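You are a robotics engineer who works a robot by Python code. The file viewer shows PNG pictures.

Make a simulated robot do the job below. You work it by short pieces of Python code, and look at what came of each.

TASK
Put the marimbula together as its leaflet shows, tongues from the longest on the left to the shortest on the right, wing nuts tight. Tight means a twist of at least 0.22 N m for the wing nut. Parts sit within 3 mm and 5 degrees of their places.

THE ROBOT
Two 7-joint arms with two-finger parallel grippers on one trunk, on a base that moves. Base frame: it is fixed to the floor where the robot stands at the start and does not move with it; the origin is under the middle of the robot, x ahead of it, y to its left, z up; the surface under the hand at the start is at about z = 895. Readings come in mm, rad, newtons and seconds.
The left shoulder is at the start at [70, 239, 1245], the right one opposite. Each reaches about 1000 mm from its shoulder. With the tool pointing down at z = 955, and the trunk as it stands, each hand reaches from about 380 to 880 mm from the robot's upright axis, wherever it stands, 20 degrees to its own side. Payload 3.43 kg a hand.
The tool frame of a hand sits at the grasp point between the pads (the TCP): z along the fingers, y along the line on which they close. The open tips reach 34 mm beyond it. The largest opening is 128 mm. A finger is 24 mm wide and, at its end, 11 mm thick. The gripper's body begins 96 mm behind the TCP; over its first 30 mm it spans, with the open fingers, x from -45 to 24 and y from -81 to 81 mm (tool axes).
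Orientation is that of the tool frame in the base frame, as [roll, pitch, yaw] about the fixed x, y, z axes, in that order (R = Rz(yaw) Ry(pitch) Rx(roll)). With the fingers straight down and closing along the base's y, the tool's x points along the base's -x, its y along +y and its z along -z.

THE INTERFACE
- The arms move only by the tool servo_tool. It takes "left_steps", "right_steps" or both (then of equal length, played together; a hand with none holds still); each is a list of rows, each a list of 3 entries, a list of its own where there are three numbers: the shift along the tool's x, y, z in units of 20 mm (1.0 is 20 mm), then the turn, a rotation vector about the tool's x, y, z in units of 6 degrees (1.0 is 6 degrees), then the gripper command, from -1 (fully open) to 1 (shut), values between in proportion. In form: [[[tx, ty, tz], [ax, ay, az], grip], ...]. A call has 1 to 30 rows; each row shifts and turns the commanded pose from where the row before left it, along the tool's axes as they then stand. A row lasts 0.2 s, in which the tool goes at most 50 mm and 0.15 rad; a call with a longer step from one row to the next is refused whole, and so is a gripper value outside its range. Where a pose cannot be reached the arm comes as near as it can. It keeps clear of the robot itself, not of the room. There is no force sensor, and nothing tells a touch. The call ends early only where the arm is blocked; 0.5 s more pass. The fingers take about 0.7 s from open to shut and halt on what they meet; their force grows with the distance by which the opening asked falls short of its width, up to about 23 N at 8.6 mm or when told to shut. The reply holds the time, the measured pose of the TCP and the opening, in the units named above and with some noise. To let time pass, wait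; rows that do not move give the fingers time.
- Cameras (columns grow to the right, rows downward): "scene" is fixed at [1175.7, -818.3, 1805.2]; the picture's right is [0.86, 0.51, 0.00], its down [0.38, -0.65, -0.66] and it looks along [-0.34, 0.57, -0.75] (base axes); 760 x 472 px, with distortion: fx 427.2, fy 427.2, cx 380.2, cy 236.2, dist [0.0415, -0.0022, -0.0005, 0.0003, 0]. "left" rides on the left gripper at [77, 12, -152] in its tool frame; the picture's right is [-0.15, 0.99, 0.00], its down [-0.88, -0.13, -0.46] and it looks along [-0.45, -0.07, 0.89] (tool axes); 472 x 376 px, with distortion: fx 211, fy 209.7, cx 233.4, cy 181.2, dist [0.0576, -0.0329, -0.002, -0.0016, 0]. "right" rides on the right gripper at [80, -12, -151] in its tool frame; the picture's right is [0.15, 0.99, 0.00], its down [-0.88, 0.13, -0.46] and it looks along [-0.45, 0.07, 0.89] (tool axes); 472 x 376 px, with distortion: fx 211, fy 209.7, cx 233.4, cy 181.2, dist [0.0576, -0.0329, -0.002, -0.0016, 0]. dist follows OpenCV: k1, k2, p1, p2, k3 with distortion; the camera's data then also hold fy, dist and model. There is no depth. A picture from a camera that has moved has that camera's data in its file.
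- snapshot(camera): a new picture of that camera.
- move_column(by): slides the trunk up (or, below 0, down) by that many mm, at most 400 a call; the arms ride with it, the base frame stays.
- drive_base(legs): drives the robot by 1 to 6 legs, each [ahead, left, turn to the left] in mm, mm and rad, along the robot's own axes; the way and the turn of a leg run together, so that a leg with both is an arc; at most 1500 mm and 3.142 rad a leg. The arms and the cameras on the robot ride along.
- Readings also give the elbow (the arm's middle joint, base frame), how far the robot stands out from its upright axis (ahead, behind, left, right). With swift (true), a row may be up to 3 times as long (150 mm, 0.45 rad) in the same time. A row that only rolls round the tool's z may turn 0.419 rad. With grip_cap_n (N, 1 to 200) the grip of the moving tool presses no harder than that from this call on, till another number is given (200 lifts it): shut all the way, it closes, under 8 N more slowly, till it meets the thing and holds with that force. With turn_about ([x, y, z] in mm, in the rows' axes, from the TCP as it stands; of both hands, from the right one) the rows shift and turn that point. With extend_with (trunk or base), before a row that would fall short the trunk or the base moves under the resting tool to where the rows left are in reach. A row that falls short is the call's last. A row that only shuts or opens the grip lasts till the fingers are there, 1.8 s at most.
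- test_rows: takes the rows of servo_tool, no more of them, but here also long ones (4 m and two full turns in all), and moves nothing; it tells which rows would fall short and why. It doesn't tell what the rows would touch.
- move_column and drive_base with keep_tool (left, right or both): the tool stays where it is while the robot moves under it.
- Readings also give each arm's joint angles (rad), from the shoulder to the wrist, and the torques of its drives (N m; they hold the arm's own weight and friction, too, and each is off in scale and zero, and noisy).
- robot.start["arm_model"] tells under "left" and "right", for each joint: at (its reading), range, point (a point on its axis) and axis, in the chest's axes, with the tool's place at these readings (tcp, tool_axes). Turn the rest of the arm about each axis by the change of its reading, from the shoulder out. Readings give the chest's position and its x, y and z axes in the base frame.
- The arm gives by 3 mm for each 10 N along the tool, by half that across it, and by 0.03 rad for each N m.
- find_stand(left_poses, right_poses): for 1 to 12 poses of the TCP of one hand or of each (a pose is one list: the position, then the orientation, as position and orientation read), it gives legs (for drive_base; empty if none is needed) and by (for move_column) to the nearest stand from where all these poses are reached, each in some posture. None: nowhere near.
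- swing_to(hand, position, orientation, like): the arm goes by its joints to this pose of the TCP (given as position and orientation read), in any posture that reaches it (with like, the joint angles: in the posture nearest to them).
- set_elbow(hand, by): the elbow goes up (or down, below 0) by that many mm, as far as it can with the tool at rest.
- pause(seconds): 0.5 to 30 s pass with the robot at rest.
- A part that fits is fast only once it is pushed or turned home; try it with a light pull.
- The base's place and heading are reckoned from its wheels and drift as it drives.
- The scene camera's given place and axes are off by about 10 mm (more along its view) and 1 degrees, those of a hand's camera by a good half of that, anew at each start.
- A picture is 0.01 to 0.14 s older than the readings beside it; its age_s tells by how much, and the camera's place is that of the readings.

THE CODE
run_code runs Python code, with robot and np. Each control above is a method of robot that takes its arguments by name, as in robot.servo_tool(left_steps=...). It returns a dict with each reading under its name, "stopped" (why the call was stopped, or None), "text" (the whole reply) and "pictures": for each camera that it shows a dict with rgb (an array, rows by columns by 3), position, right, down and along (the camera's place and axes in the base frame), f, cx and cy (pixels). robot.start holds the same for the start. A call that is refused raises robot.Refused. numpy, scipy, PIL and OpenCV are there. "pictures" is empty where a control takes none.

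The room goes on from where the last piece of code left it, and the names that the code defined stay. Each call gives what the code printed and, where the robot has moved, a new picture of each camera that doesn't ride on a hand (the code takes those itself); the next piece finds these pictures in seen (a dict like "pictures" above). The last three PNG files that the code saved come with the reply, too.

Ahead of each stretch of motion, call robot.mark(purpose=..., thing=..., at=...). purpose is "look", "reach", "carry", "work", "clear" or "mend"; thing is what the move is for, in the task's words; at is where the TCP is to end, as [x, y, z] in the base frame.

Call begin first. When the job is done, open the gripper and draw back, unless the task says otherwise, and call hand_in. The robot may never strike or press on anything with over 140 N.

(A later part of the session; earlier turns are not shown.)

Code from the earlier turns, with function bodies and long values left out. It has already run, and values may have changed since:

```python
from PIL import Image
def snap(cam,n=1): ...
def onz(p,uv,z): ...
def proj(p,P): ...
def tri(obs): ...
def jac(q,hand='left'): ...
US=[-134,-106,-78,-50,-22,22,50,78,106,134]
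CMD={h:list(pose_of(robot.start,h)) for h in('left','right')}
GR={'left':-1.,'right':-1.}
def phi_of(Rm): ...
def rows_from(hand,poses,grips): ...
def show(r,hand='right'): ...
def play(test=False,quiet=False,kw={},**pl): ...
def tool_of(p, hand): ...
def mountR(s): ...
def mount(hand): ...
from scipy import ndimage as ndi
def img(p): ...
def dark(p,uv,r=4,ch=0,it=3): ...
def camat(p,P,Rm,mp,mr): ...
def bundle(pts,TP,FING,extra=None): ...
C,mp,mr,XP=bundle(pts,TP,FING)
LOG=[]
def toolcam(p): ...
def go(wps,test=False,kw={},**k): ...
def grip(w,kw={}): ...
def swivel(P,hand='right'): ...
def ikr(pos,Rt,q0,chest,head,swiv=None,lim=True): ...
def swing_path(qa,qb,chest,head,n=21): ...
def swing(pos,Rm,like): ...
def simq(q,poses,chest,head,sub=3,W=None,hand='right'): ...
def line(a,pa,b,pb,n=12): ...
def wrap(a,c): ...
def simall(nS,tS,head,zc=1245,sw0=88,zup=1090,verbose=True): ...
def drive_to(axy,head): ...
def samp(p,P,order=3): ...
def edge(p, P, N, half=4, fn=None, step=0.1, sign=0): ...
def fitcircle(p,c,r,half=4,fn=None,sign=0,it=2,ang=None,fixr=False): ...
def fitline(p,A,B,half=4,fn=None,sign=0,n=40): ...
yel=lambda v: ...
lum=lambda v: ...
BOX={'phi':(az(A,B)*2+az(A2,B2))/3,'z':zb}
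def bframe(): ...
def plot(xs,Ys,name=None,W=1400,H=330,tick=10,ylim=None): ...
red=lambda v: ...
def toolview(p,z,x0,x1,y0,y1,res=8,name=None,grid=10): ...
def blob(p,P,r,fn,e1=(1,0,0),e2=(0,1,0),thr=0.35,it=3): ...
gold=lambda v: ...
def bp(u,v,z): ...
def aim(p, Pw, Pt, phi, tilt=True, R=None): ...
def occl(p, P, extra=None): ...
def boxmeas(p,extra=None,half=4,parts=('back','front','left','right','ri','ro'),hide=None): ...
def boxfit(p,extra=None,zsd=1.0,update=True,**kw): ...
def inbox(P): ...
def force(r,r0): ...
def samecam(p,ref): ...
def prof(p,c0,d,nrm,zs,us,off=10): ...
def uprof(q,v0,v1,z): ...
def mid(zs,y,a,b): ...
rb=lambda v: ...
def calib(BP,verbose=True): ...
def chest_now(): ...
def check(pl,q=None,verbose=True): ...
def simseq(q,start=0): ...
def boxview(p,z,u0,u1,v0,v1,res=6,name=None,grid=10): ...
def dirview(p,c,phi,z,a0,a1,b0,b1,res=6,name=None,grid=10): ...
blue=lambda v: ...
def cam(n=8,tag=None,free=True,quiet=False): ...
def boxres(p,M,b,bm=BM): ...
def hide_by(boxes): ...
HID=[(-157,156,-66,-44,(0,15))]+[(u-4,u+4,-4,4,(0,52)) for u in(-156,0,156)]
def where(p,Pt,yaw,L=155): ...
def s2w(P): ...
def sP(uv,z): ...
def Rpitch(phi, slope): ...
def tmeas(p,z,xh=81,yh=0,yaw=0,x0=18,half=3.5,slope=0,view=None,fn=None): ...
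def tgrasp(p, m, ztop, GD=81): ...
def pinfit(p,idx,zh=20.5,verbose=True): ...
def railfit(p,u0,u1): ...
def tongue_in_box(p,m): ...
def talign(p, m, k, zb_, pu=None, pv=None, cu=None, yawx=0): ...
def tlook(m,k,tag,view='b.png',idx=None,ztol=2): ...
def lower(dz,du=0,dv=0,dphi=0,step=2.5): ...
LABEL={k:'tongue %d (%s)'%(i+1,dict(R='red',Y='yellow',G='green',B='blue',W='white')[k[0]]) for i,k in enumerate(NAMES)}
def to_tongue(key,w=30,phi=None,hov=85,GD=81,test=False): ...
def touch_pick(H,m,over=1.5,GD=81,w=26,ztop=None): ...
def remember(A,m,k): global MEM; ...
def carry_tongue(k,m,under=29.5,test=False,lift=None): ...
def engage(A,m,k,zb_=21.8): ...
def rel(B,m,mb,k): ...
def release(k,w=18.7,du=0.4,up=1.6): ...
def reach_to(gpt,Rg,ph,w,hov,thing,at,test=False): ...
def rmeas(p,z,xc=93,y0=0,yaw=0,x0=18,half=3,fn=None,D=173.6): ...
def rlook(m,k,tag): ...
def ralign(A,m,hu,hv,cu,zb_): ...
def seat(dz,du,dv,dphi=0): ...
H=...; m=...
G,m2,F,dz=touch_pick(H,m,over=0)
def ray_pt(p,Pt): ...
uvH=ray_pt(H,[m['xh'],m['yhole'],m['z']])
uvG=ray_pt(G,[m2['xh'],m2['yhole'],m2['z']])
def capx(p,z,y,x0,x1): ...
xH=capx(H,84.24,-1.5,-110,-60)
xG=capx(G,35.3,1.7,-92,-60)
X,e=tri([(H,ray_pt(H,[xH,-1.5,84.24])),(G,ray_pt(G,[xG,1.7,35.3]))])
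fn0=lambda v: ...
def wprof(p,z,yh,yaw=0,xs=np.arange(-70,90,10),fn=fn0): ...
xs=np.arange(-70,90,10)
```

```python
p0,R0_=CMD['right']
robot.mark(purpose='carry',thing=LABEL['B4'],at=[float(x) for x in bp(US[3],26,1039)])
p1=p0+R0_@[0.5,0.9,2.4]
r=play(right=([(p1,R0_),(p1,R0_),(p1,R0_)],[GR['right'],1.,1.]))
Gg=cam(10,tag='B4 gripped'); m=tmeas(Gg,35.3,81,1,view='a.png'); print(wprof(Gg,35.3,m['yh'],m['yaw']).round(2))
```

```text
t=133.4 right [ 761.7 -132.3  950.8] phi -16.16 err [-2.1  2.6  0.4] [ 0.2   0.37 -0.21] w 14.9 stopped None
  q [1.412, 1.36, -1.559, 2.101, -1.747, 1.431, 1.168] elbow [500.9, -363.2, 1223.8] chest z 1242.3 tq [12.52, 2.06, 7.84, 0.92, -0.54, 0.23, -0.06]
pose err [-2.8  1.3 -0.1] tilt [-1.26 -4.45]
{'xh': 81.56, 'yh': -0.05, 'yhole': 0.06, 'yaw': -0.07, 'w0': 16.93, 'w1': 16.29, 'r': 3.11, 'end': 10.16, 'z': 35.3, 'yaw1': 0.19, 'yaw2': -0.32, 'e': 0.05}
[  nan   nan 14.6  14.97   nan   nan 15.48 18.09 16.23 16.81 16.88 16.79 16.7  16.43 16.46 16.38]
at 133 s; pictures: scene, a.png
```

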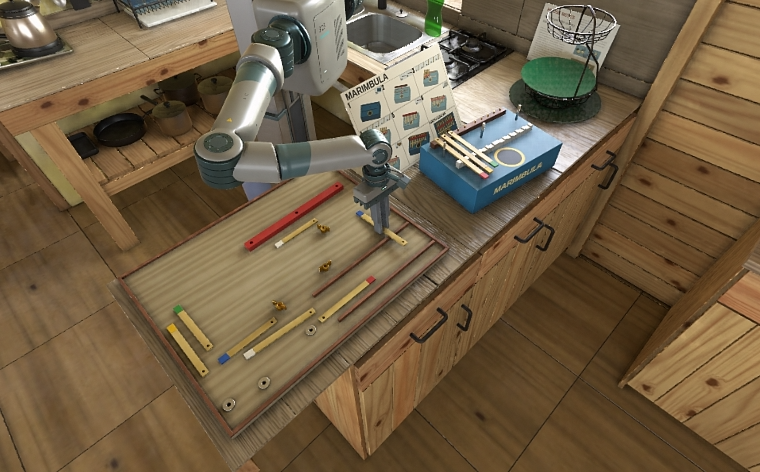

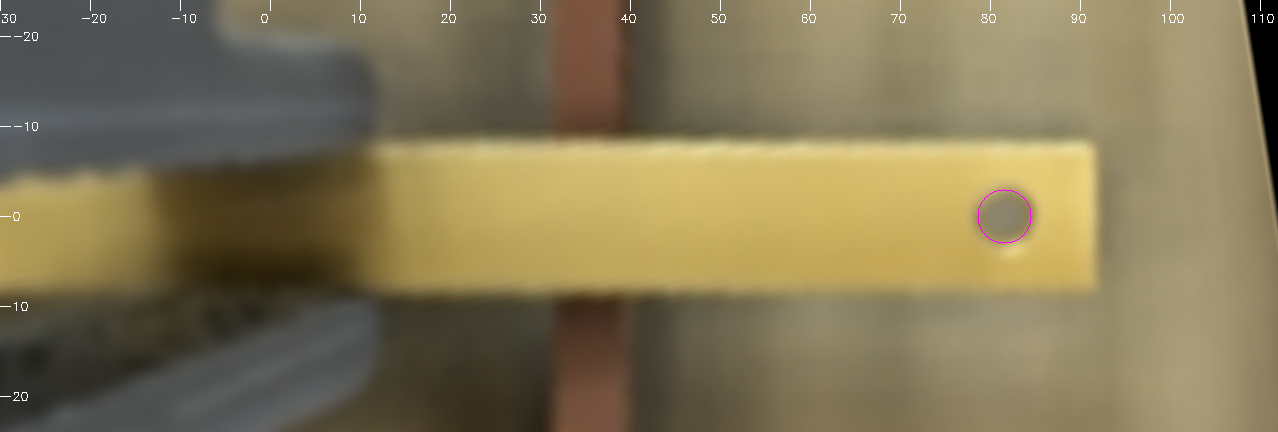

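```python
m=tmeas(Gg,36.0,81,0)
k=3
A,m=carry_tongue(k,m)
print(wprof(A,35.3,m['yh'],m['yaw']).round(2))
Image.fromarray(np.clip(A['rgb'],0,255).astype('uint8')).resize((944,752),Image.LANCZOS).save('a.png')
boxview(A,BOX['z']+19,US[k]-70,US[k]+70,30,85,8,'c.png')
```

```text
{'xh': 81.62, 'yh': 0.0, 'yhole': 0.12, 'yaw': -0.07, 'w0': 17.0, 'w1': 16.36, 'r': 3.12, 'end': 10.2, 'z': 36.0, 'yaw1': 0.19, 'yaw2': -0.33, 'e': 0.05}
rows 28 end q [ 1.59  0.44 -1.48  1.55 -1.55  1.67 -1.48] margin J6 0.29 max step 0.14 elbow z 1226.0 1275.0
turn 172
t=140.3 right [ 885.9  236.3 1054.9] phi 155.84 err [-1.2  0.5  0.7] [-0.01  0.07 -0.01] w 14.9 stopped None
  q [1.564, 0.443, -1.443, 1.571, -1.578, 1.693, -1.464] elbow [749.0, -73.4, 1252.8] chest z 1249.6 tq [29.13, -0.88, 9.59, 1.37, -0.04, 0.26, -0.03]
pose err [-1.3 -0.2  0.5] tilt [0.02 0.1 ]
{'xh': 81.82, 'yh': 0.74, 'yhole': 1.03, 'yaw': 0.24, 'w0': 16.73, 'w1': 16.73, 'r': 3.11, 'end': 10.1, 'z': 36.0, 'yaw1': 0.24, 'yaw2': 0.24, 'e': 0.05}
box [990.77 242.4  984.43  65.44] {'back': (42, -0.01, 0.07), 'left': (30, -0.01, 0.11), 'right': (19, -0.01, 0.06)}
pins [[1.28, -54.67, 2.98], [1.77, -54.74, 2.99], [2.08, -54.81, 3.17]]
hole [-49.57 -54.58  34.41] at comb [-49.32  60.42  34.22]
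  rel: hole du 1.23 dv 0.12, comb du 1.48, underside 30.4 / 30.2 above box
[  nan   nan 14.61 15.1    nan 16.02 16.65 18.26 15.52 16.73 16.7  16.73 16.84 16.79 16.81 16.64]
at 140 s; pictures: scene, b.png, a.png, c.png
```

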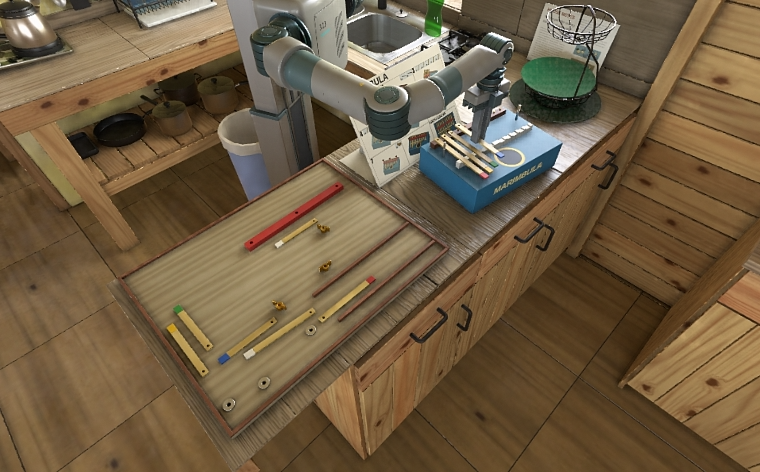

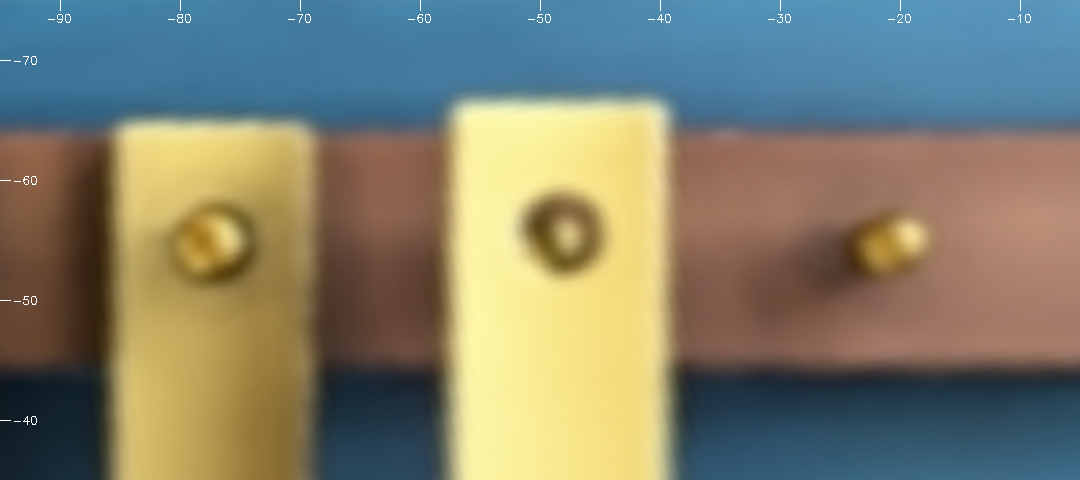

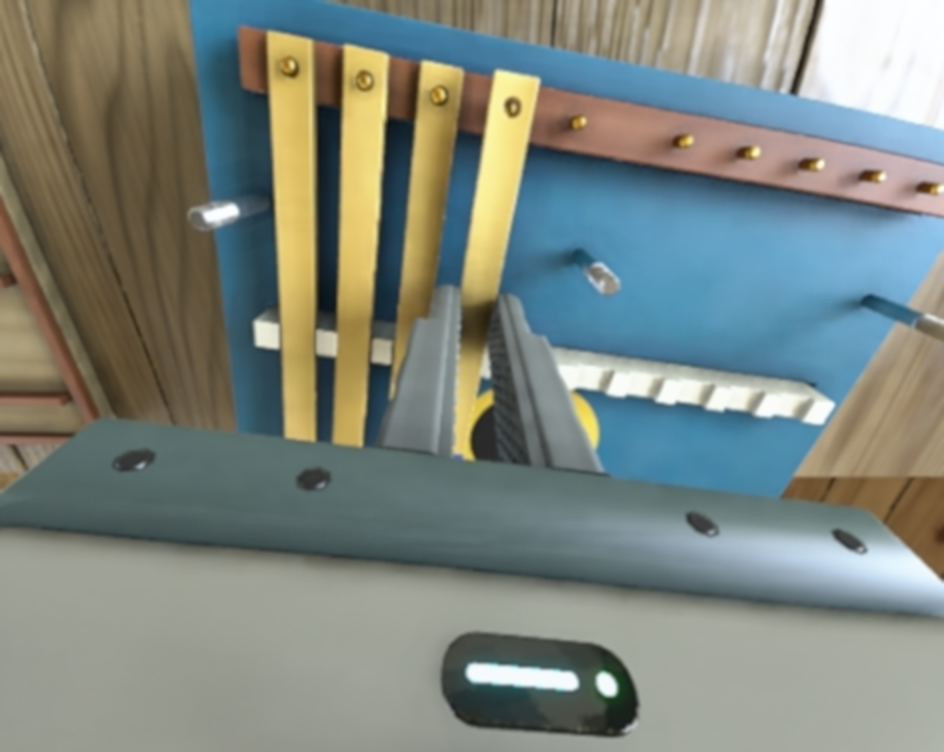

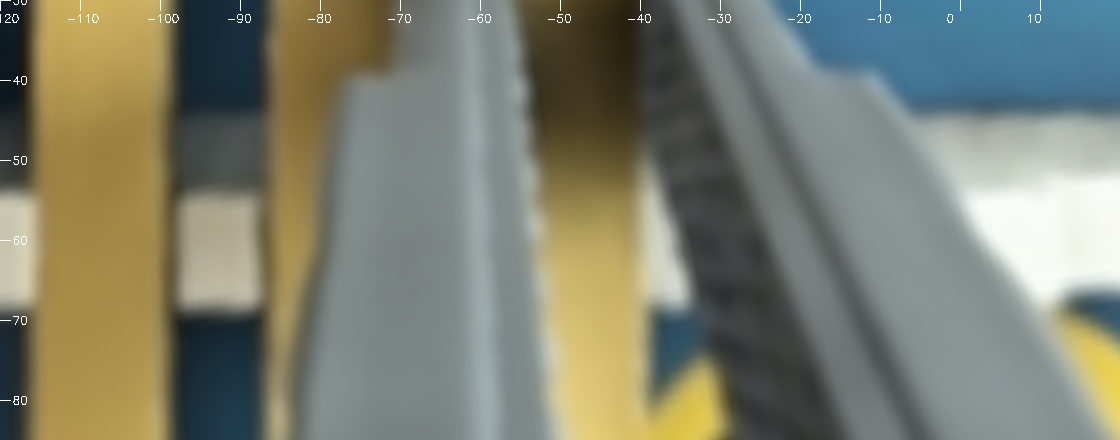

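```python
def seated(p,k,vs=((-50,-25),(45,80)),h=19.3):
    fn=lambda v:v[...,0]+0.3*v[...,1]-0.8*v[...,2]; out=[]
    for v0,v1 in vs:
        e=[]
        for s in(-1,1):
            try:
                a=fitline(p,bp(US[k]+8*s,v0,BOX['z']+h),bp(US[k]+8*s,v1,BOX['z']+h),3.0,fn,None,n=24)
                e.append((inbox(a[0])[0]+inbox(a[1])[0])/2-US[k])
            except Exception as ex: e.append(np.nan)
        out.append(e)
    return np.array(out)
```

```text
at 140 s; pictures: none, as the robot has not moved
```

```python
def seated(p,k,vs=((-42,-22),(72,95)),h=19.3,pr=True):
    fn=lambda v:v[...,0]+0.3*v[...,1]-0.8*v[...,2]; out=[]
    for v0,v1 in vs:
        e=[]
        for s in(-1,1):
            try:
                a=fitline(p,bp(US[k]+8*s,v0,BOX['z']+h),bp(US[k]+8*s,v1,BOX['z']+h),3.0,fn,s,n=24)
                e.append((inbox(a[0])[0]+inbox(a[1])[0])/2-US[k])
            except Exception as ex: e.append(np.nan)
        out.append(e)
    out=np.array(out)
    if pr: print('tongue',k,'edges',out.round(2).tolist(),'centres',out.mean(1).round(2),'cam u %.0f'%(inbox(p['position'])[0]))
    return out
for j in range(3): seated(A,j)
for j in range(3): seated(A,j,vs=((-42,-22),(15,35)))
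print(pinfit(A,[0,1,2],zh=22))
boxview(A,BOX['z']+19.5,-160,160,-75,100,4,'c.png')
```

```text
tongue 0 edges [[-5.22, nan], [-5.27, nan]] centres [nan nan] cam u -64
tongue 1 edges [[-5.34, nan], [-5.38, nan]] centres [nan nan] cam u -64
tongue 2 edges [[nan, nan], [-5.94, 9.12]] centres [ nan 1.59] cam u -64
tongue 0 edges [[-5.22, nan], [-4.95, nan]] centres [nan nan] cam u -64
tongue 1 edges [[-5.34, nan], [nan, nan]] centres [nan nan] cam u -64
tongue 2 edges [[nan, nan], [nan, nan]] centres [nan nan] cam u -64
pins [[-0.19, -59.63, 4.86], [-0.86, -60.33, 4.85], [-0.87, -59.22, 5.24]]
[[ -0.187 -59.628   4.857]
 [ -0.856 -60.327   4.847]
 [ -0.872 -59.215   5.245]]
at 140 s; pictures: c.png
```

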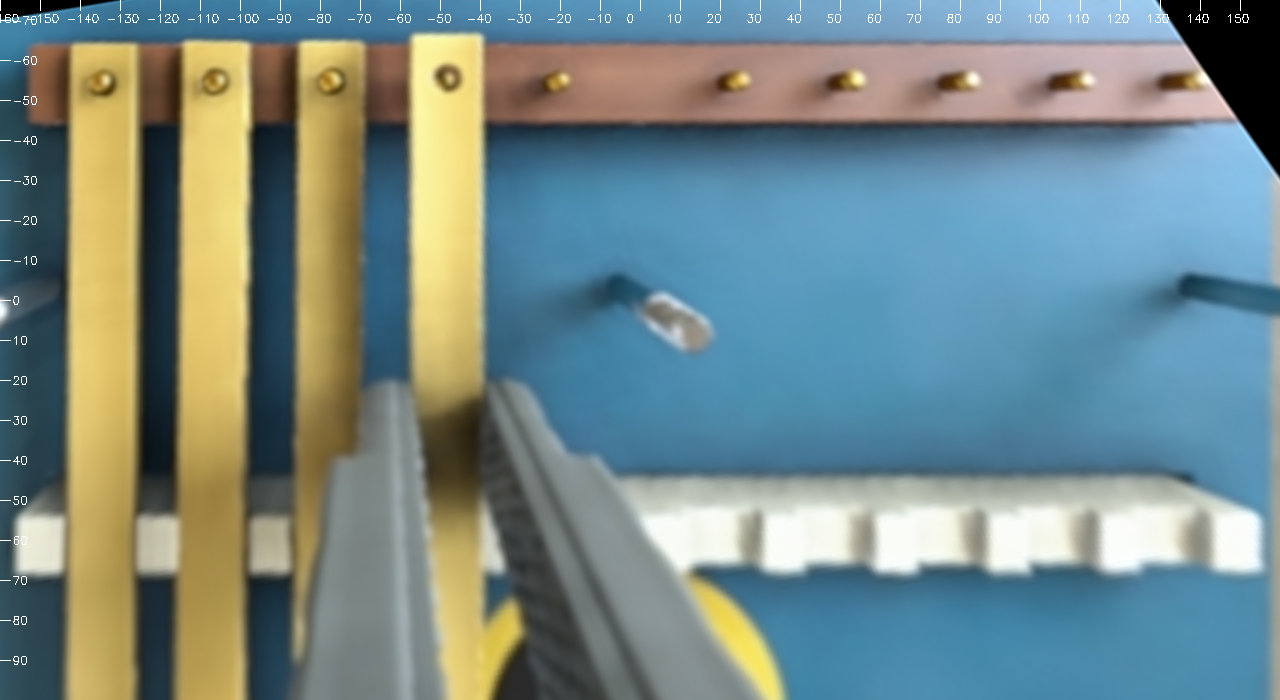

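```python
def seated(p,k,vs=((-42,-22),(72,95)),h=19.3,pr=True):
    fn=lambda v:v[...,0]+0.3*v[...,1]-0.8*v[...,2]; out=[]
    for v0,v1 in vs:
        e=[]
        for s in(-1,1):
            try:
                a=fitline(p,bp(US[k]+8*s,v0,BOX['z']+h),bp(US[k]+8*s,v1,BOX['z']+h),3.0,fn,-s,n=24)
                e.append((inbox(a[0])[0]+inbox(a[1])[0])/2-US[k])
            except Exception as ex: e.append(np.nan)
        out.append(e)
    out=np.array(out)
    if pr: print('tongue',k,'edges',out.round(2).tolist(),'centres',out.mean(1).round(2),'cam u %.0f'%(inbox(p['position'])[0]))
    return out
import warnings; warnings.filterwarnings('ignore')
for j in range(3): seated(A,j)
# teeth on the right: bright tops
def teeth(p,us,h=19.8):
    for u0 in us:
        us_=np.arange(u0-14,u0+14,.1); P=np.array([[bp(u,v,BOX['z']+h) for u in us_] for v in np.arange(57,65,1.)]); f=samp(p,P).mean((0,2)); g=np.gradient(ndi.gaussian_filter1d(f,4))
        print(u0,'rise at %.1f fall at %.1f'%(us_[np.nanargmax(g)]-u0,us_[np.nanargmin(g)]-u0))
teeth(A,[22,50,78,106,134])
```

```text
tongue 0 edges [[-8.79, 8.67], [-9.48, 7.73]] centres [-0.06 -0.88] cam u -64
tongue 1 edges [[-9.01, 8.27], [-10.06, 7.25]] centres [-0.37 -1.41] cam u -64
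tongue 2 edges [[-7.84, 8.82], [-9.04, 6.67]] centres [ 0.49 -1.19] cam u -64
22 rise at 8.6 fall at 2.7
50 rise at 8.6 fall at 2.3
78 rise at 8.6 fall at 2.7
106 rise at 8.7 fall at 1.7
134 rise at 8.8 fall at 1.0
at 140 s; pictures: none, as the robot has not moved
```

```python
PINU=0.75; COMBU=-0.9
m['z']=35.7
remember(A,m,k)
B,mb=engage(A,m,k); mm,Hh,E=rel(B,m,mb,k)
```

```text
mem {'P': array([833.534, 315.807, 983.789]), 'phi': np.float64(154.6647881760752), 'eu': array([0.416, 0.91 , 0.   ])}
corr [-0.55 -0.88 -8.91] -0.95
t=141.6 right [ 886.8  235.4 1043. ] phi 154.81 err [ 0.3  0.4 -2.3] [-0.16  0.14 -0.09] w 14.9 stopped None
  q [1.55, 0.447, -1.449, 1.574, -1.59, 1.682, -1.447] elbow [745.6, -74.0, 1244.4] chest z 1249.6 tq [28.05, -0.67, 8.86, 1.86, -0.15, 0.17, 0.07]
F [0.8 0.3 1.6]
pose err [-0.2 -0.2 -2.2] tilt [-0.12  0.17]
{'xh': 81.59, 'yh': 0.65, 'yhole': 0.77, 'yaw': 0.16, 'w0': 16.68, 'w1': 16.68, 'r': 3.2, 'end': 10.29, 'z': 35.7, 'yaw1': 0.17, 'yaw2': 0.16, 'e': 0.05}
box [991.62 242.51 983.03  65.43] {'back': (37, 0.0, 0.08), 'left': (29, -0.0, 0.1), 'right': (14, -0.02, 0.08)}
pins [[1.39, -54.65, 2.91], [2.07, -54.84, 2.97], [2.03, -54.7, 3.12]]
hole [-49.4  -54.15  24.55] at comb [-51.01  60.84  24.35]
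  rel: hole du -0.15 dv 0.55, comb du -0.11, underside 20.5 / 20.4 above box
hole [-49.4  -54.34  24.55] at comb [-51.01  60.65  24.35]
at 142 s; pictures: scene, b.png
```

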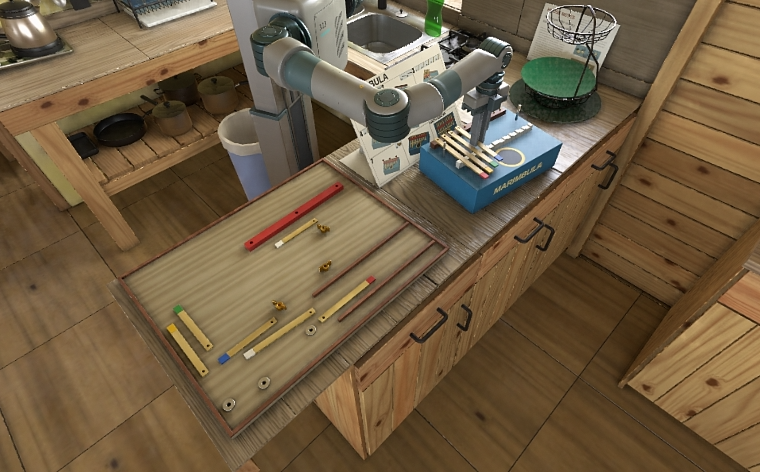

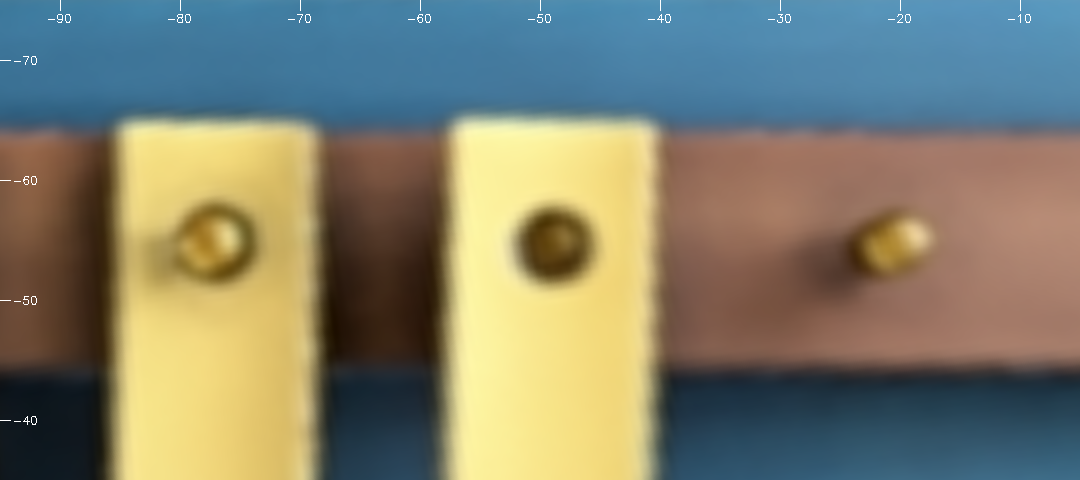

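```python
lower(6.2,du=0.0,dv=-0.3)
B2,m3=tlook(m,k,'B4 seated')
```

```text
t=142.6 right [ 886.9  235.6 1042.8] phi 154.76 err [0.6 0.5 3.7] [-0.32  0.21 -0.15] w 14.9 stopped None
  q [1.548, 0.443, -1.45, 1.566, -1.59, 1.684, -1.452] elbow [747.5, -73.1, 1243.3] chest z 1249.8 tq [21.31, -1.35, 6.0, 1.2, -0.08, -0.18, -0.13]
F [-1.8 -1.8 11.4]
pose err [-0.6 -0.3  3.9] tilt [-0.25  0.27]
{'xh': 81.61, 'yh': 0.62, 'yhole': 0.81, 'yaw': 0.14, 'w0': 16.65, 'w1': 16.67, 'r': 3.19, 'end': 10.28, 'z': 35.7, 'yaw1': 0.14, 'yaw2': 0.15, 'e': 0.07}
box [990.81 242.5  982.97  65.5 ] {'back': (37, -0.0, 0.07), 'left': (29, -0.01, 0.06), 'right': (14, 0.01, 0.09)}
pins [[1.43, -54.69, 2.88], [2.05, -54.75, 2.97], [2.24, -54.59, 3.14]]
hole [-49.33 -54.17  24.49] at comb [-50.94  60.82  24.21]
  rel: hole du -0.08 dv 0.53, comb du -0.04, underside 20.5 / 20.2 above box
at 143 s; pictures: scene, b.png
```

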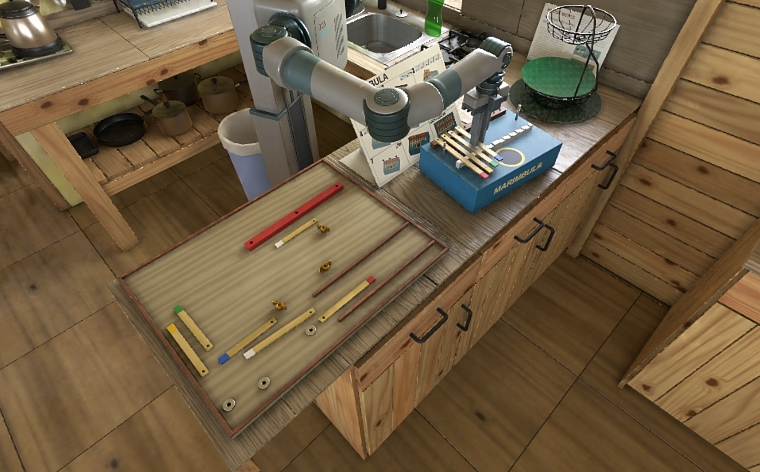

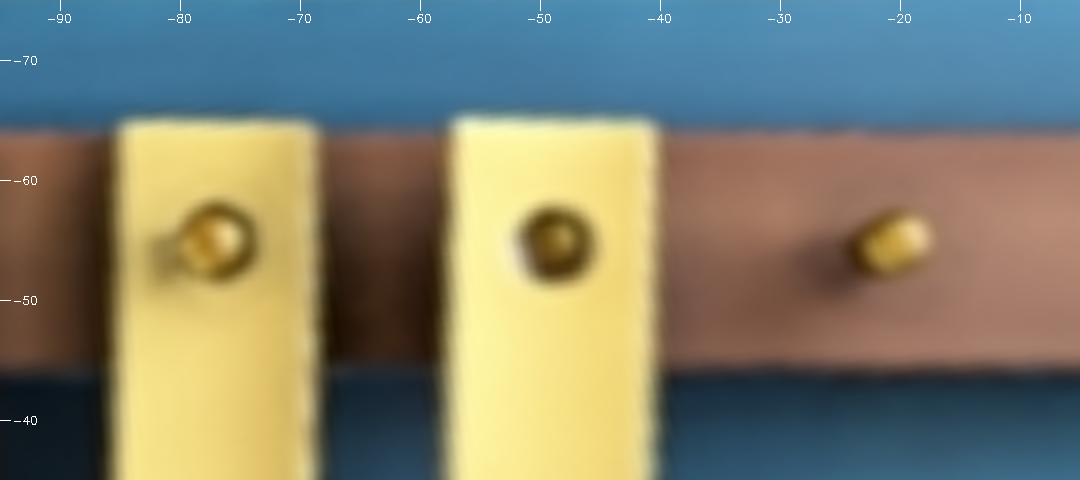

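```python
Bb=cam(24,tag='B4 stuck'); 
im1=boxview(Bb,BOX['z']+19.8,-100,-20,0,30,14,'a.png')
im2=boxview(Bb,BOX['z']+19.8,-100,-20,40,85,14,'c.png')
for j in range(1,3): seated(Bb,j,vs=((-42,-22),(-5,10),(72,95)))
seated(Bb,3,vs=((-42,-22),(-5,10),(72,95)),h=24.4)
teeth(Bb,[22,50,78])
print(B['r']['right_joint torques'],B2['r']['right_joint torques'])
J=jac(np.array(B2['r']['right_joint angles']),'right'); dt=np.array(B2['r']['right_joint torques'])-np.array(B['r']['right_joint torques'])
print(J.shape); print(J.round(2))
```

```text
pose err [-0.6 -0.3  3.9] tilt [-0.25  0.27]
tongue 1 edges [[-8.88, 8.63], [-9.21, 8.12], [-9.98, 7.4]] centres [-0.13 -0.55 -1.29] cam u -63
tongue 2 edges [[-7.72, 9.21], [-7.86, 9.02], [-9.52, 7.39]] centres [ 0.75  0.58 -1.06] cam u -63
tongue 3 edges [[-8.03, 8.78], [-8.51, 8.2], [-7.8, 6.11]] centres [ 0.38 -0.16 -0.85] cam u -63
22 rise at 8.6 fall at 3.5
50 rise at 8.7 fall at 2.0
78 rise at 8.9 fall at 2.6
[28.05, -0.67, 8.86, 1.86, -0.15, 0.17, 0.07] [21.31, -1.35, 6.0, 1.2, -0.08, -0.18, -0.13]
(6, 7)
[[ 202.7   132.45   89.16 -263.38 -211.15 -102.64    0.02]
 [   0.81 -579.76  173.54  167.45  101.97 -212.52   -0.01]
 [ 575.99   -1.72  366.39    9.49   -0.41    0.34    0.  ]
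 [   0.     -0.02    0.9    -0.03    0.43   -0.9     0.  ]
 [  -1.     -0.     -0.43   -0.11    0.89    0.43   -0.  ]
 [   0.     -1.     -0.02    0.99    0.11   -0.     -1.  ]]
at 143 s; pictures: a.png, c.png
```

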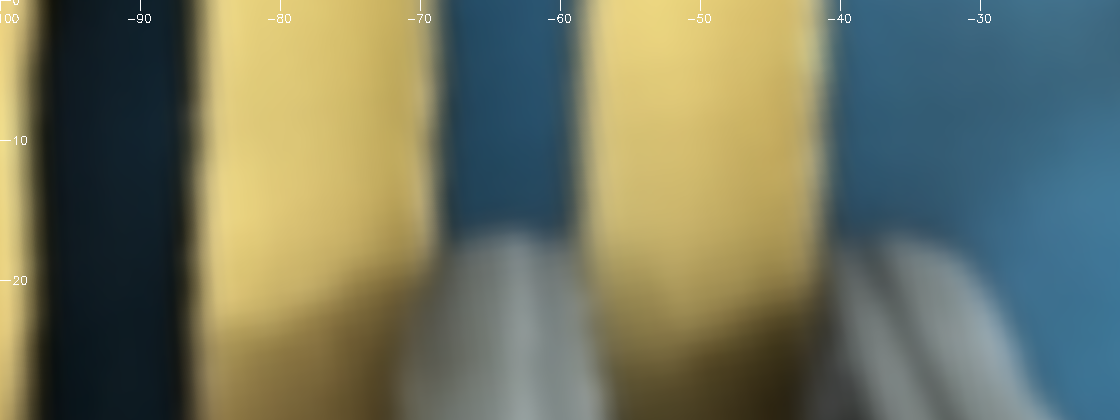

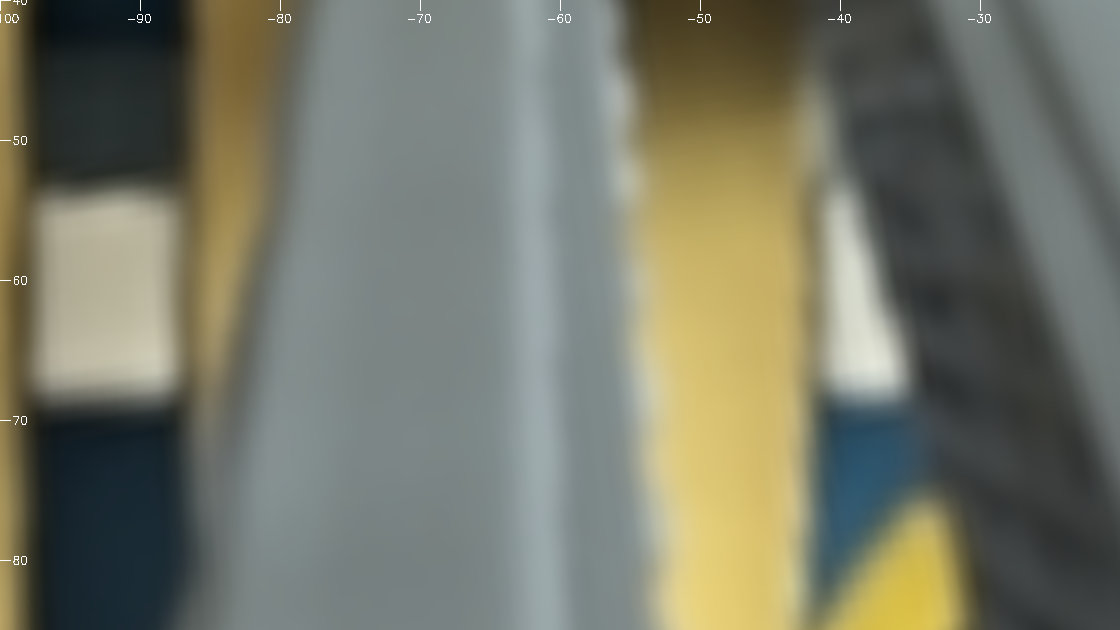

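```python
eu,ev=bframe(); p0,R0_=CMD['right']
robot.mark(purpose='mend',thing=LABEL['B4'],at=[float(x) for x in p0])
up=np.array([0,0,1.]); p1=p0+0.75*eu
r0=B['r']
r=play(right=([(p0+5*up,R0_),(p0+7*up+0.4*eu,R0_),(p1+7*up,R0_),(p1+6*up,R0_),(p1+4*up,R0_),(p1+2*up,R0_),(p1+0.3*up,R0_)],[1.]*7)); print('F',force(r,r0))
B2,m3=tlook(m,k,'B4 seated')
im1=boxview(B2,BOX['z']+19.8,-100,-20,0,30,14,'a.png')
```

```text
t=144.2 right [ 886.2  235.5 1039.3] phi 154.64 err [-0.4 -0.3 -0.1] [-0.04  0.27 -0.26] w 14.9 stopped None
  q [1.543, 0.445, -1.45, 1.571, -1.595, 1.677, -1.449] elbow [748.3, -75.8, 1238.1] chest z 1249.4 tq [27.73, -2.3, 8.32, 1.91, -0.19, 0.04, -0.06]
F [-0.6 -2.3  1.3]
pose err [-1.2 -1.2 -0.4] tilt [-0.03  0.25]
{'xh': 81.17, 'yh': 0.57, 'yhole': 0.79, 'yaw': 0.14, 'w0': 16.62, 'w1': 16.68, 'r': 2.89, 'end': 10.72, 'z': 35.7, 'yaw1': 0.11, 'yaw2': 0.17, 'e': 0.06}
box [990.23 241.77 983.5   65.39] {'back': (35, 0.01, 0.05), 'left': (28, -0.0, 0.09), 'right': (14, 0.01, 0.08)}
pins [[1.32, -54.73, 2.94], [2.01, -54.72, 2.99], [2.04, -54.71, 3.25]]
hole [-48.74 -53.66  20.05] at comb [-50.44  61.33  19.63]
  rel: hole du 0.51 dv 1.04, comb du 0.46, underside 16.1 / 15.6 above box
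at 144 s; pictures: scene, b.png, a.png
```

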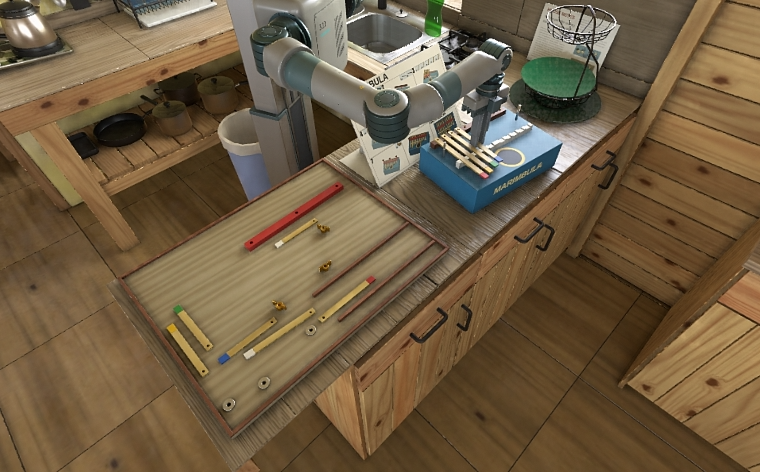

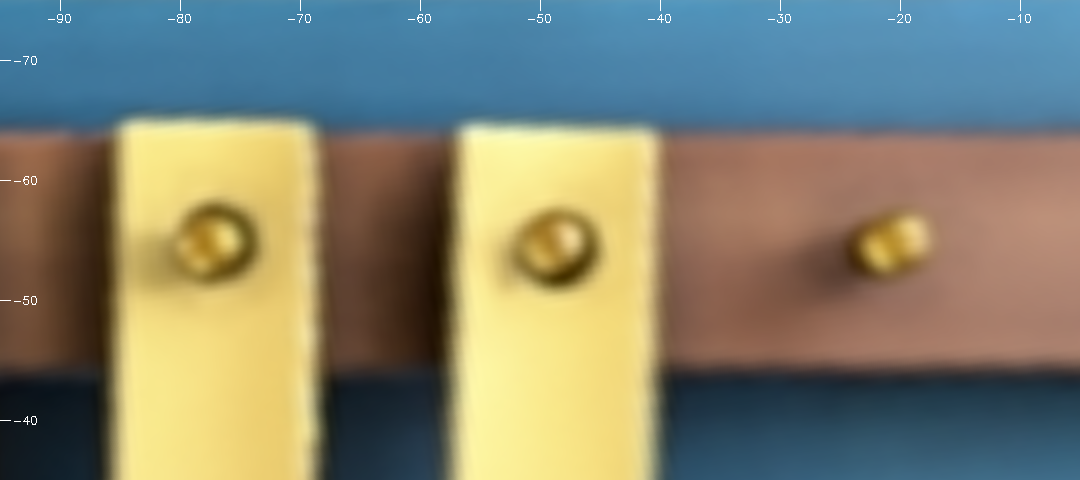

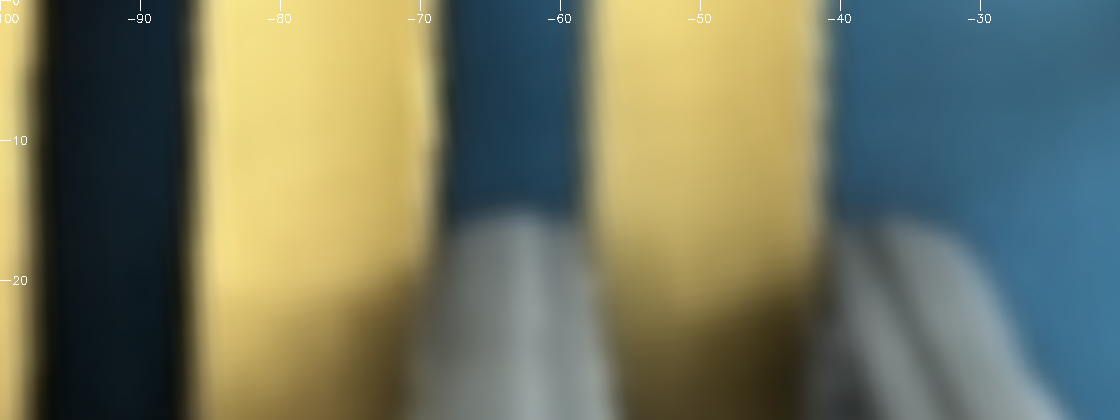

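```python
B3=release(k,w=18.4,du=0.7,up=0.2)
for j in range(1,4): seated(B3,j)
pinfit(B3,[4,5,6])
```

```text
t=146.2 right [ 886.1  237.4 1051.1] phi 154.64 err [-0.8  1.  -2.5] [-0.04  0.27 -0.26] w 18.0 stopped None
  q [1.559, 0.443, -1.443, 1.566, -1.581, 1.693, -1.449] elbow [749.2, -72.9, 1249.9] chest z 1249.3 tq [28.38, -1.96, 8.93, 1.33, -0.13, 0.18, -0.09]
pose err [-0.5 -0.1 -2.7] tilt [-0.04  0.27]
box [990.72 243.08 983.21  65.44] {'back': (40, 0.01, 0.09), 'left': (30, 0.0, 0.07), 'right': (18, -0.0, 0.12)}
tongue 1 edges [[-8.29, 9.04], [-7.43, 10.05]] centres [0.38 1.31] cam u -62
tongue 2 edges [[-8.69, 8.32], [-10.35, 6.1]] centres [-0.18 -2.12] cam u -62
tongue 3 edges [[-7.12, 9.69], [-5.69, 8.83]] centres [1.29 1.57] cam u -62
pins [[1.27, -54.91, 3.02], [1.94, -55.11, 3.07], [2.08, -54.95, 3.1]]
at 146 s; pictures: scene, c.png
```

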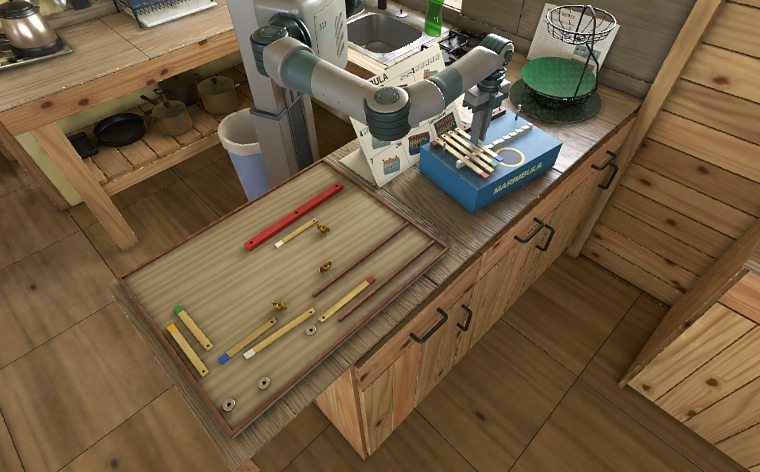

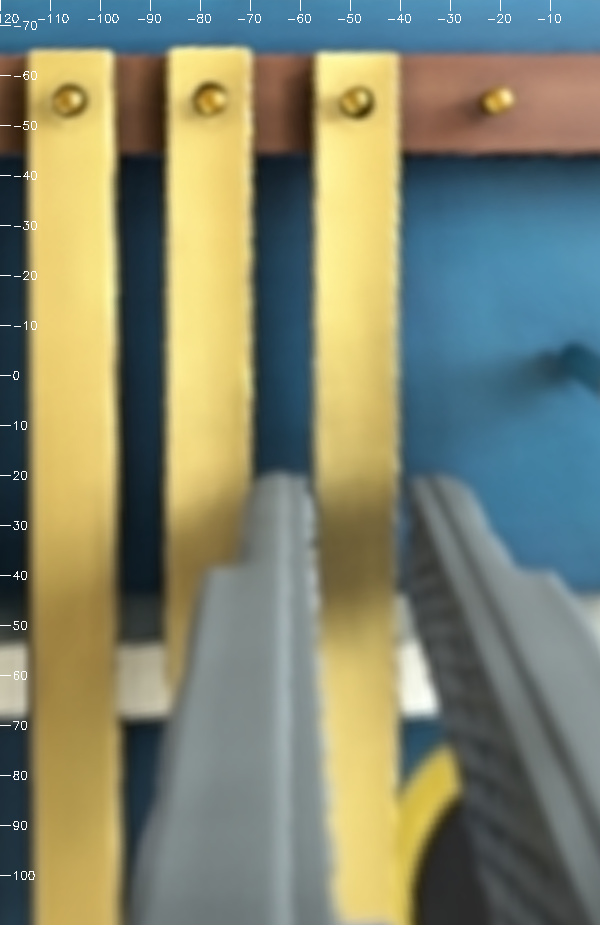

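```python
Bc=cam(24,tag='after B4'); boxfit(Bc,None,hide=hide_by(HID))
for j in range(0,4): seated(Bc,j,vs=((-42,-22),(-5,15),(38,50),(72,95)))
teeth(Bc,[22,50,78,106])
i1=boxview(Bc,BOX['z']+19.5,-165,-20,30,95,8,'a.png')
i2=boxview(B2,BOX['z']+19.5,-165,-20,30,95,8,'b.png')
S=samecam(snap('scene',8),C['S']); 
Image.fromarray(np.clip(S['rgb'][110:200,420:540],0,255).astype('uint8')).resize((1200,900),Image.BICUBIC).save('c.png')
```

```text
pose err [-0.5 -0.1 -2.7] tilt [-0.04  0.27]
box [990.72 243.07 983.21  65.43] {'back': (40, 0.0, 0.08), 'left': (30, 0.0, 0.06), 'right': (18, 0.0, 0.12)}
tongue 0 edges [[-8.07, 9.66], [-8.29, 9.68], [-8.34, 8.9], [-8.51, 8.9]] centres [0.79 0.7  0.28 0.19] cam u -62
tongue 1 edges [[-8.31, 9.03], [-7.97, 9.38], [-7.83, 9.2], [-7.43, 10.06]] centres [0.36 0.71 0.69 1.31] cam u -62
tongue 2 edges [[-8.71, 8.3], [-8.75, 8.36], [-8.96, 5.78], [-10.34, 5.7]] centres [-0.2  -0.2  -1.59 -2.32] cam u -62
tongue 3 edges [[-7.14, 9.68], [-7.18, 9.6], [-8.08, 9.3], [-5.7, 8.89]] centres [1.27 1.21 0.61 1.6 ] cam u -62
22 rise at 9.6 fall at 4.1
50 rise at 9.6 fall at 3.9
78 rise at 9.6 fall at 2.3
106 rise at 9.6 fall at 4.9
at 146 s; pictures: a.png, b.png, c.png
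```

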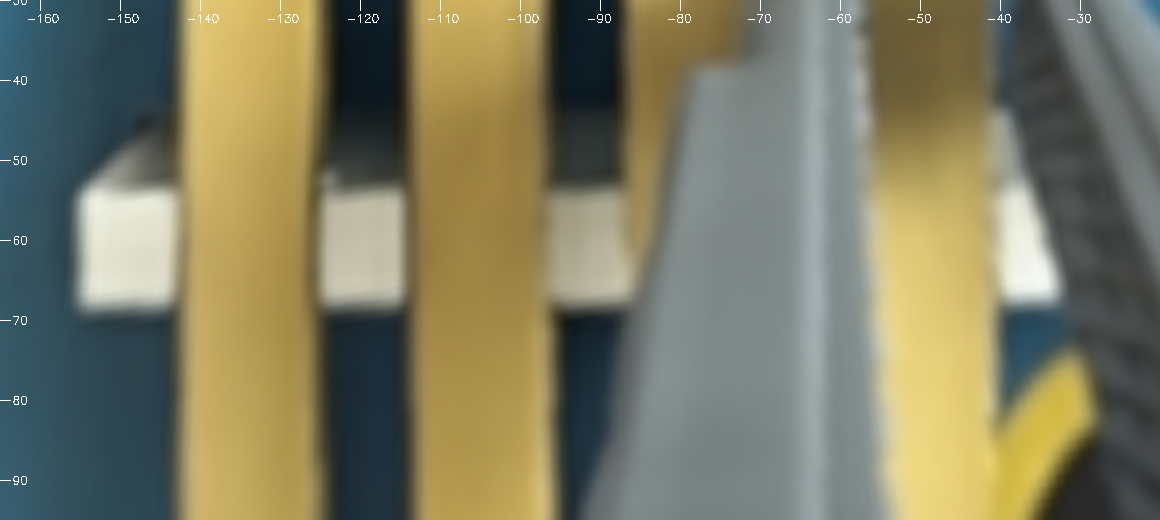

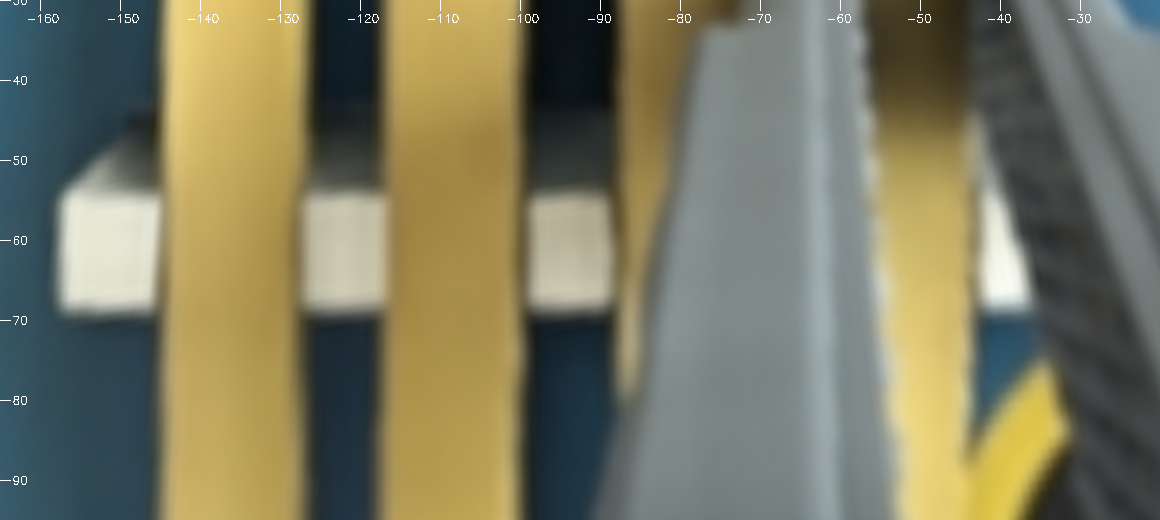

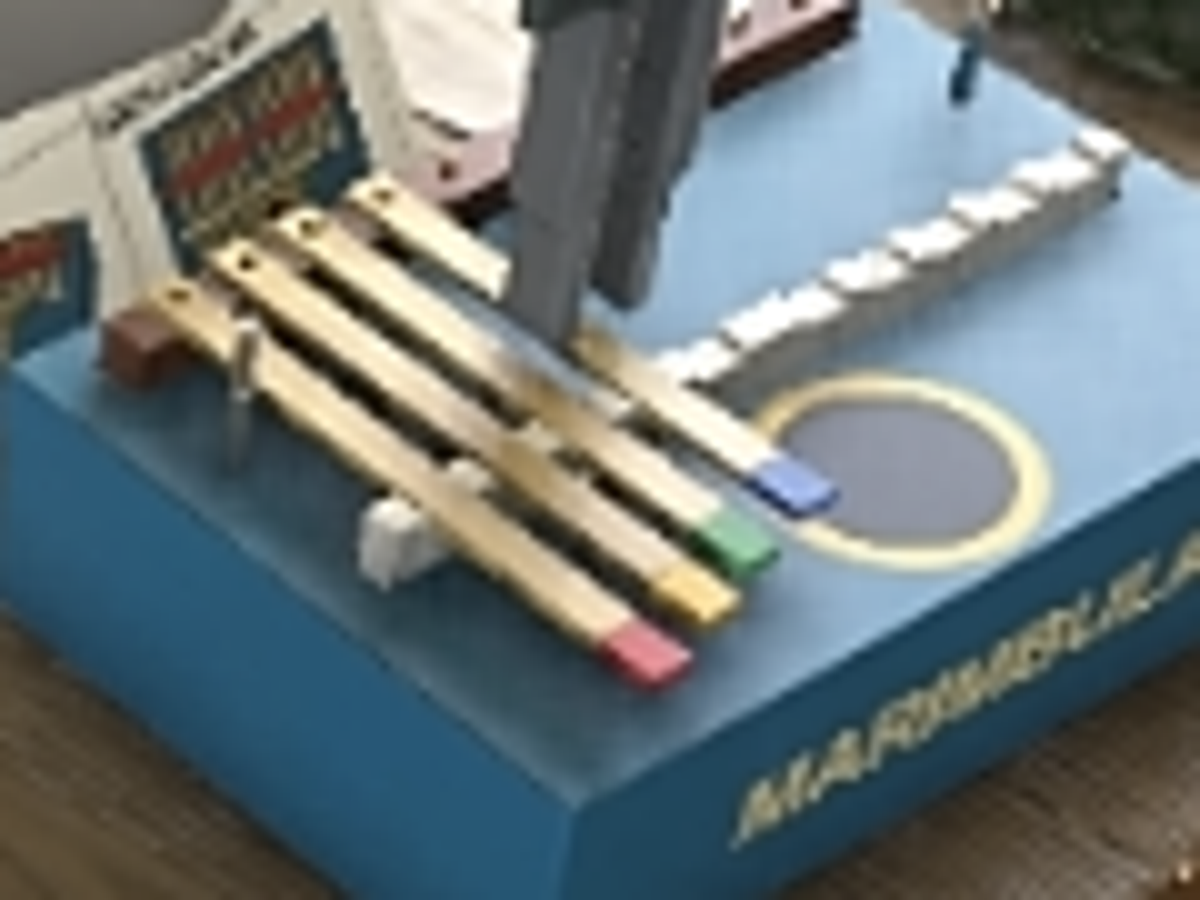

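```python
COMBU=0.1
MEM['phi']=MEM['phi']+0.5
res=to_tongue('W5')
if res:
    H,m=res
    Image.fromarray(np.clip(H['rgb'],0,255).astype('uint8')).resize((944,752),Image.LANCZOS).save('b.png')
```

```text
rows 25 end q [ 1.42  1.6  -1.49  1.16 -1.54  1.52 -1.52] margin J6 0.25 max step 0.12 elbow z 1245.0 1269.0
t=152.5 right [ 713.5 -523.7  989.1] phi 68.93 err [-2.3  1.6 -3.5] [ 0.21  0.39 -0.34] w 29.9 stopped None
  q [1.279, 1.614, -1.358, 1.194, -1.527, 1.508, -1.496] elbow [400.6, -396.8, 1247.3] chest z 1244.0 tq [6.91, 7.46, 8.56, 0.92, -0.15, 0.19, -0.07]
pose err [-3.4  1.4 -3.6] tilt [0.23 0.36]
{'xh': 80.15, 'yh': 2.48, 'yhole': 2.6, 'yaw': -0.38, 'w0': 16.35, 'w1': 16.17, 'r': 2.76, 'end': 10.15, 'z': 83.49, 'yaw1': -0.33, 'yaw2': -0.44, 'e': 0.05}
at 152 s; pictures: scene, a.png, b.png
```

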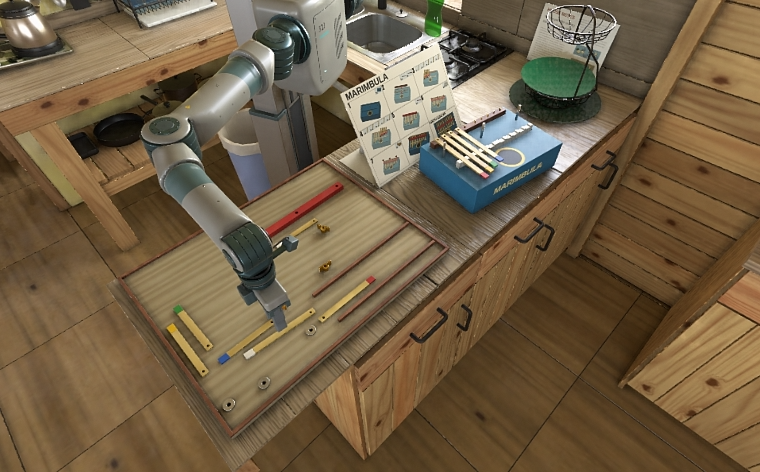

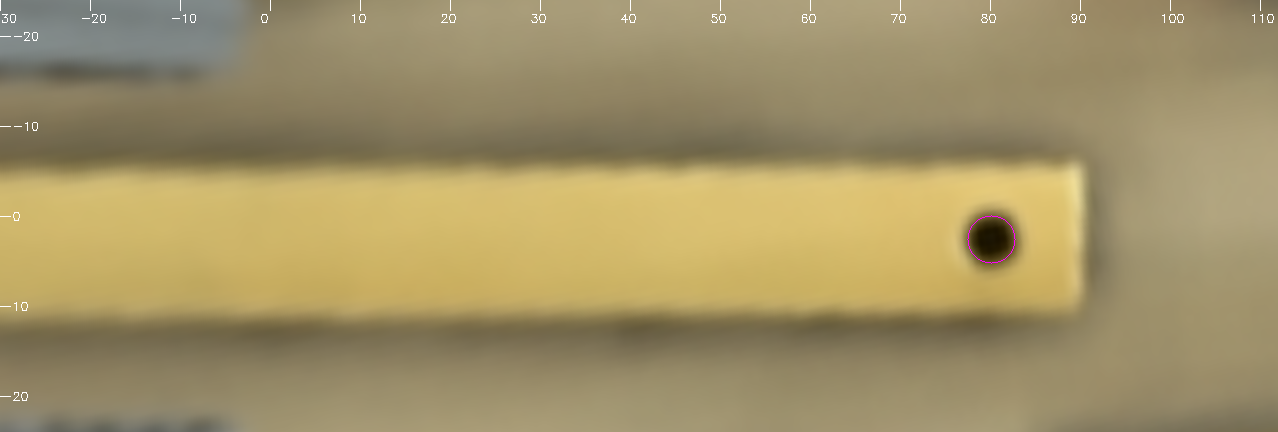

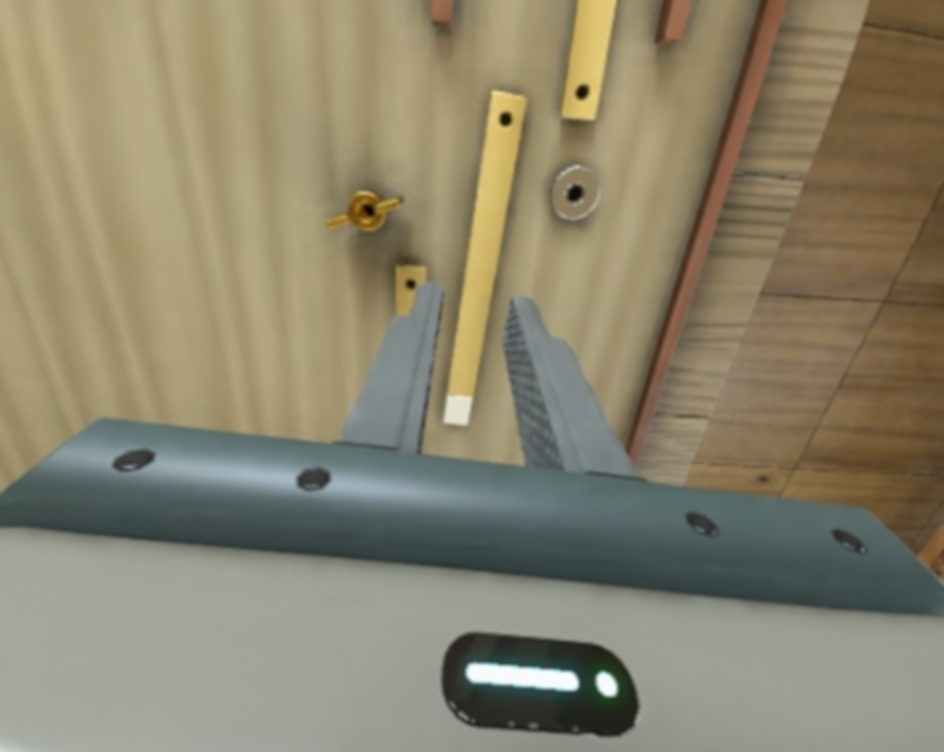

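```python
T=toolcam(H)
q_=onz(T,np.array([[427/2,267/2],[396/2,266/2]]),83.5); print(q_)
if q_[0,1]-m['yh']<-27:
    G,m2,F,dz=touch_pick(H,m)
```

```text
[[  4.999 -25.936  83.5  ]
 [  2.865 -42.756  83.5  ]]
t=153.9 right [ 714.1 -525.7  942.2] phi 69.44 err [-3.9  1.3 -0.7] [ 0.37  0.33 -0.2 ] w 26.1 stopped None
  q [1.201, 1.592, -1.419, 1.159, -1.471, 1.377, -1.525] elbow [410.8, -395.0, 1240.9] chest z 1244.1 tq [5.37, 8.71, 7.23, 0.77, -0.03, 0.26, -0.06]
pose err [-3.5  0.7 -1.6] tilt [0.29 0.29]
F [ 2.6 -0.1  1.8] held back 2.1 tcp z 941.3
{'xh': 81.16, 'yh': 0.7, 'yhole': 0.83, 'yaw': 0.24, 'w0': 16.38, 'w1': 16.09, 'r': 2.81, 'end': 10.16, 'z': 35.3, 'yaw1': 0.35, 'yaw2': 0.12, 'e': 0.05}
at 154 s; pictures: scene, a.png
```

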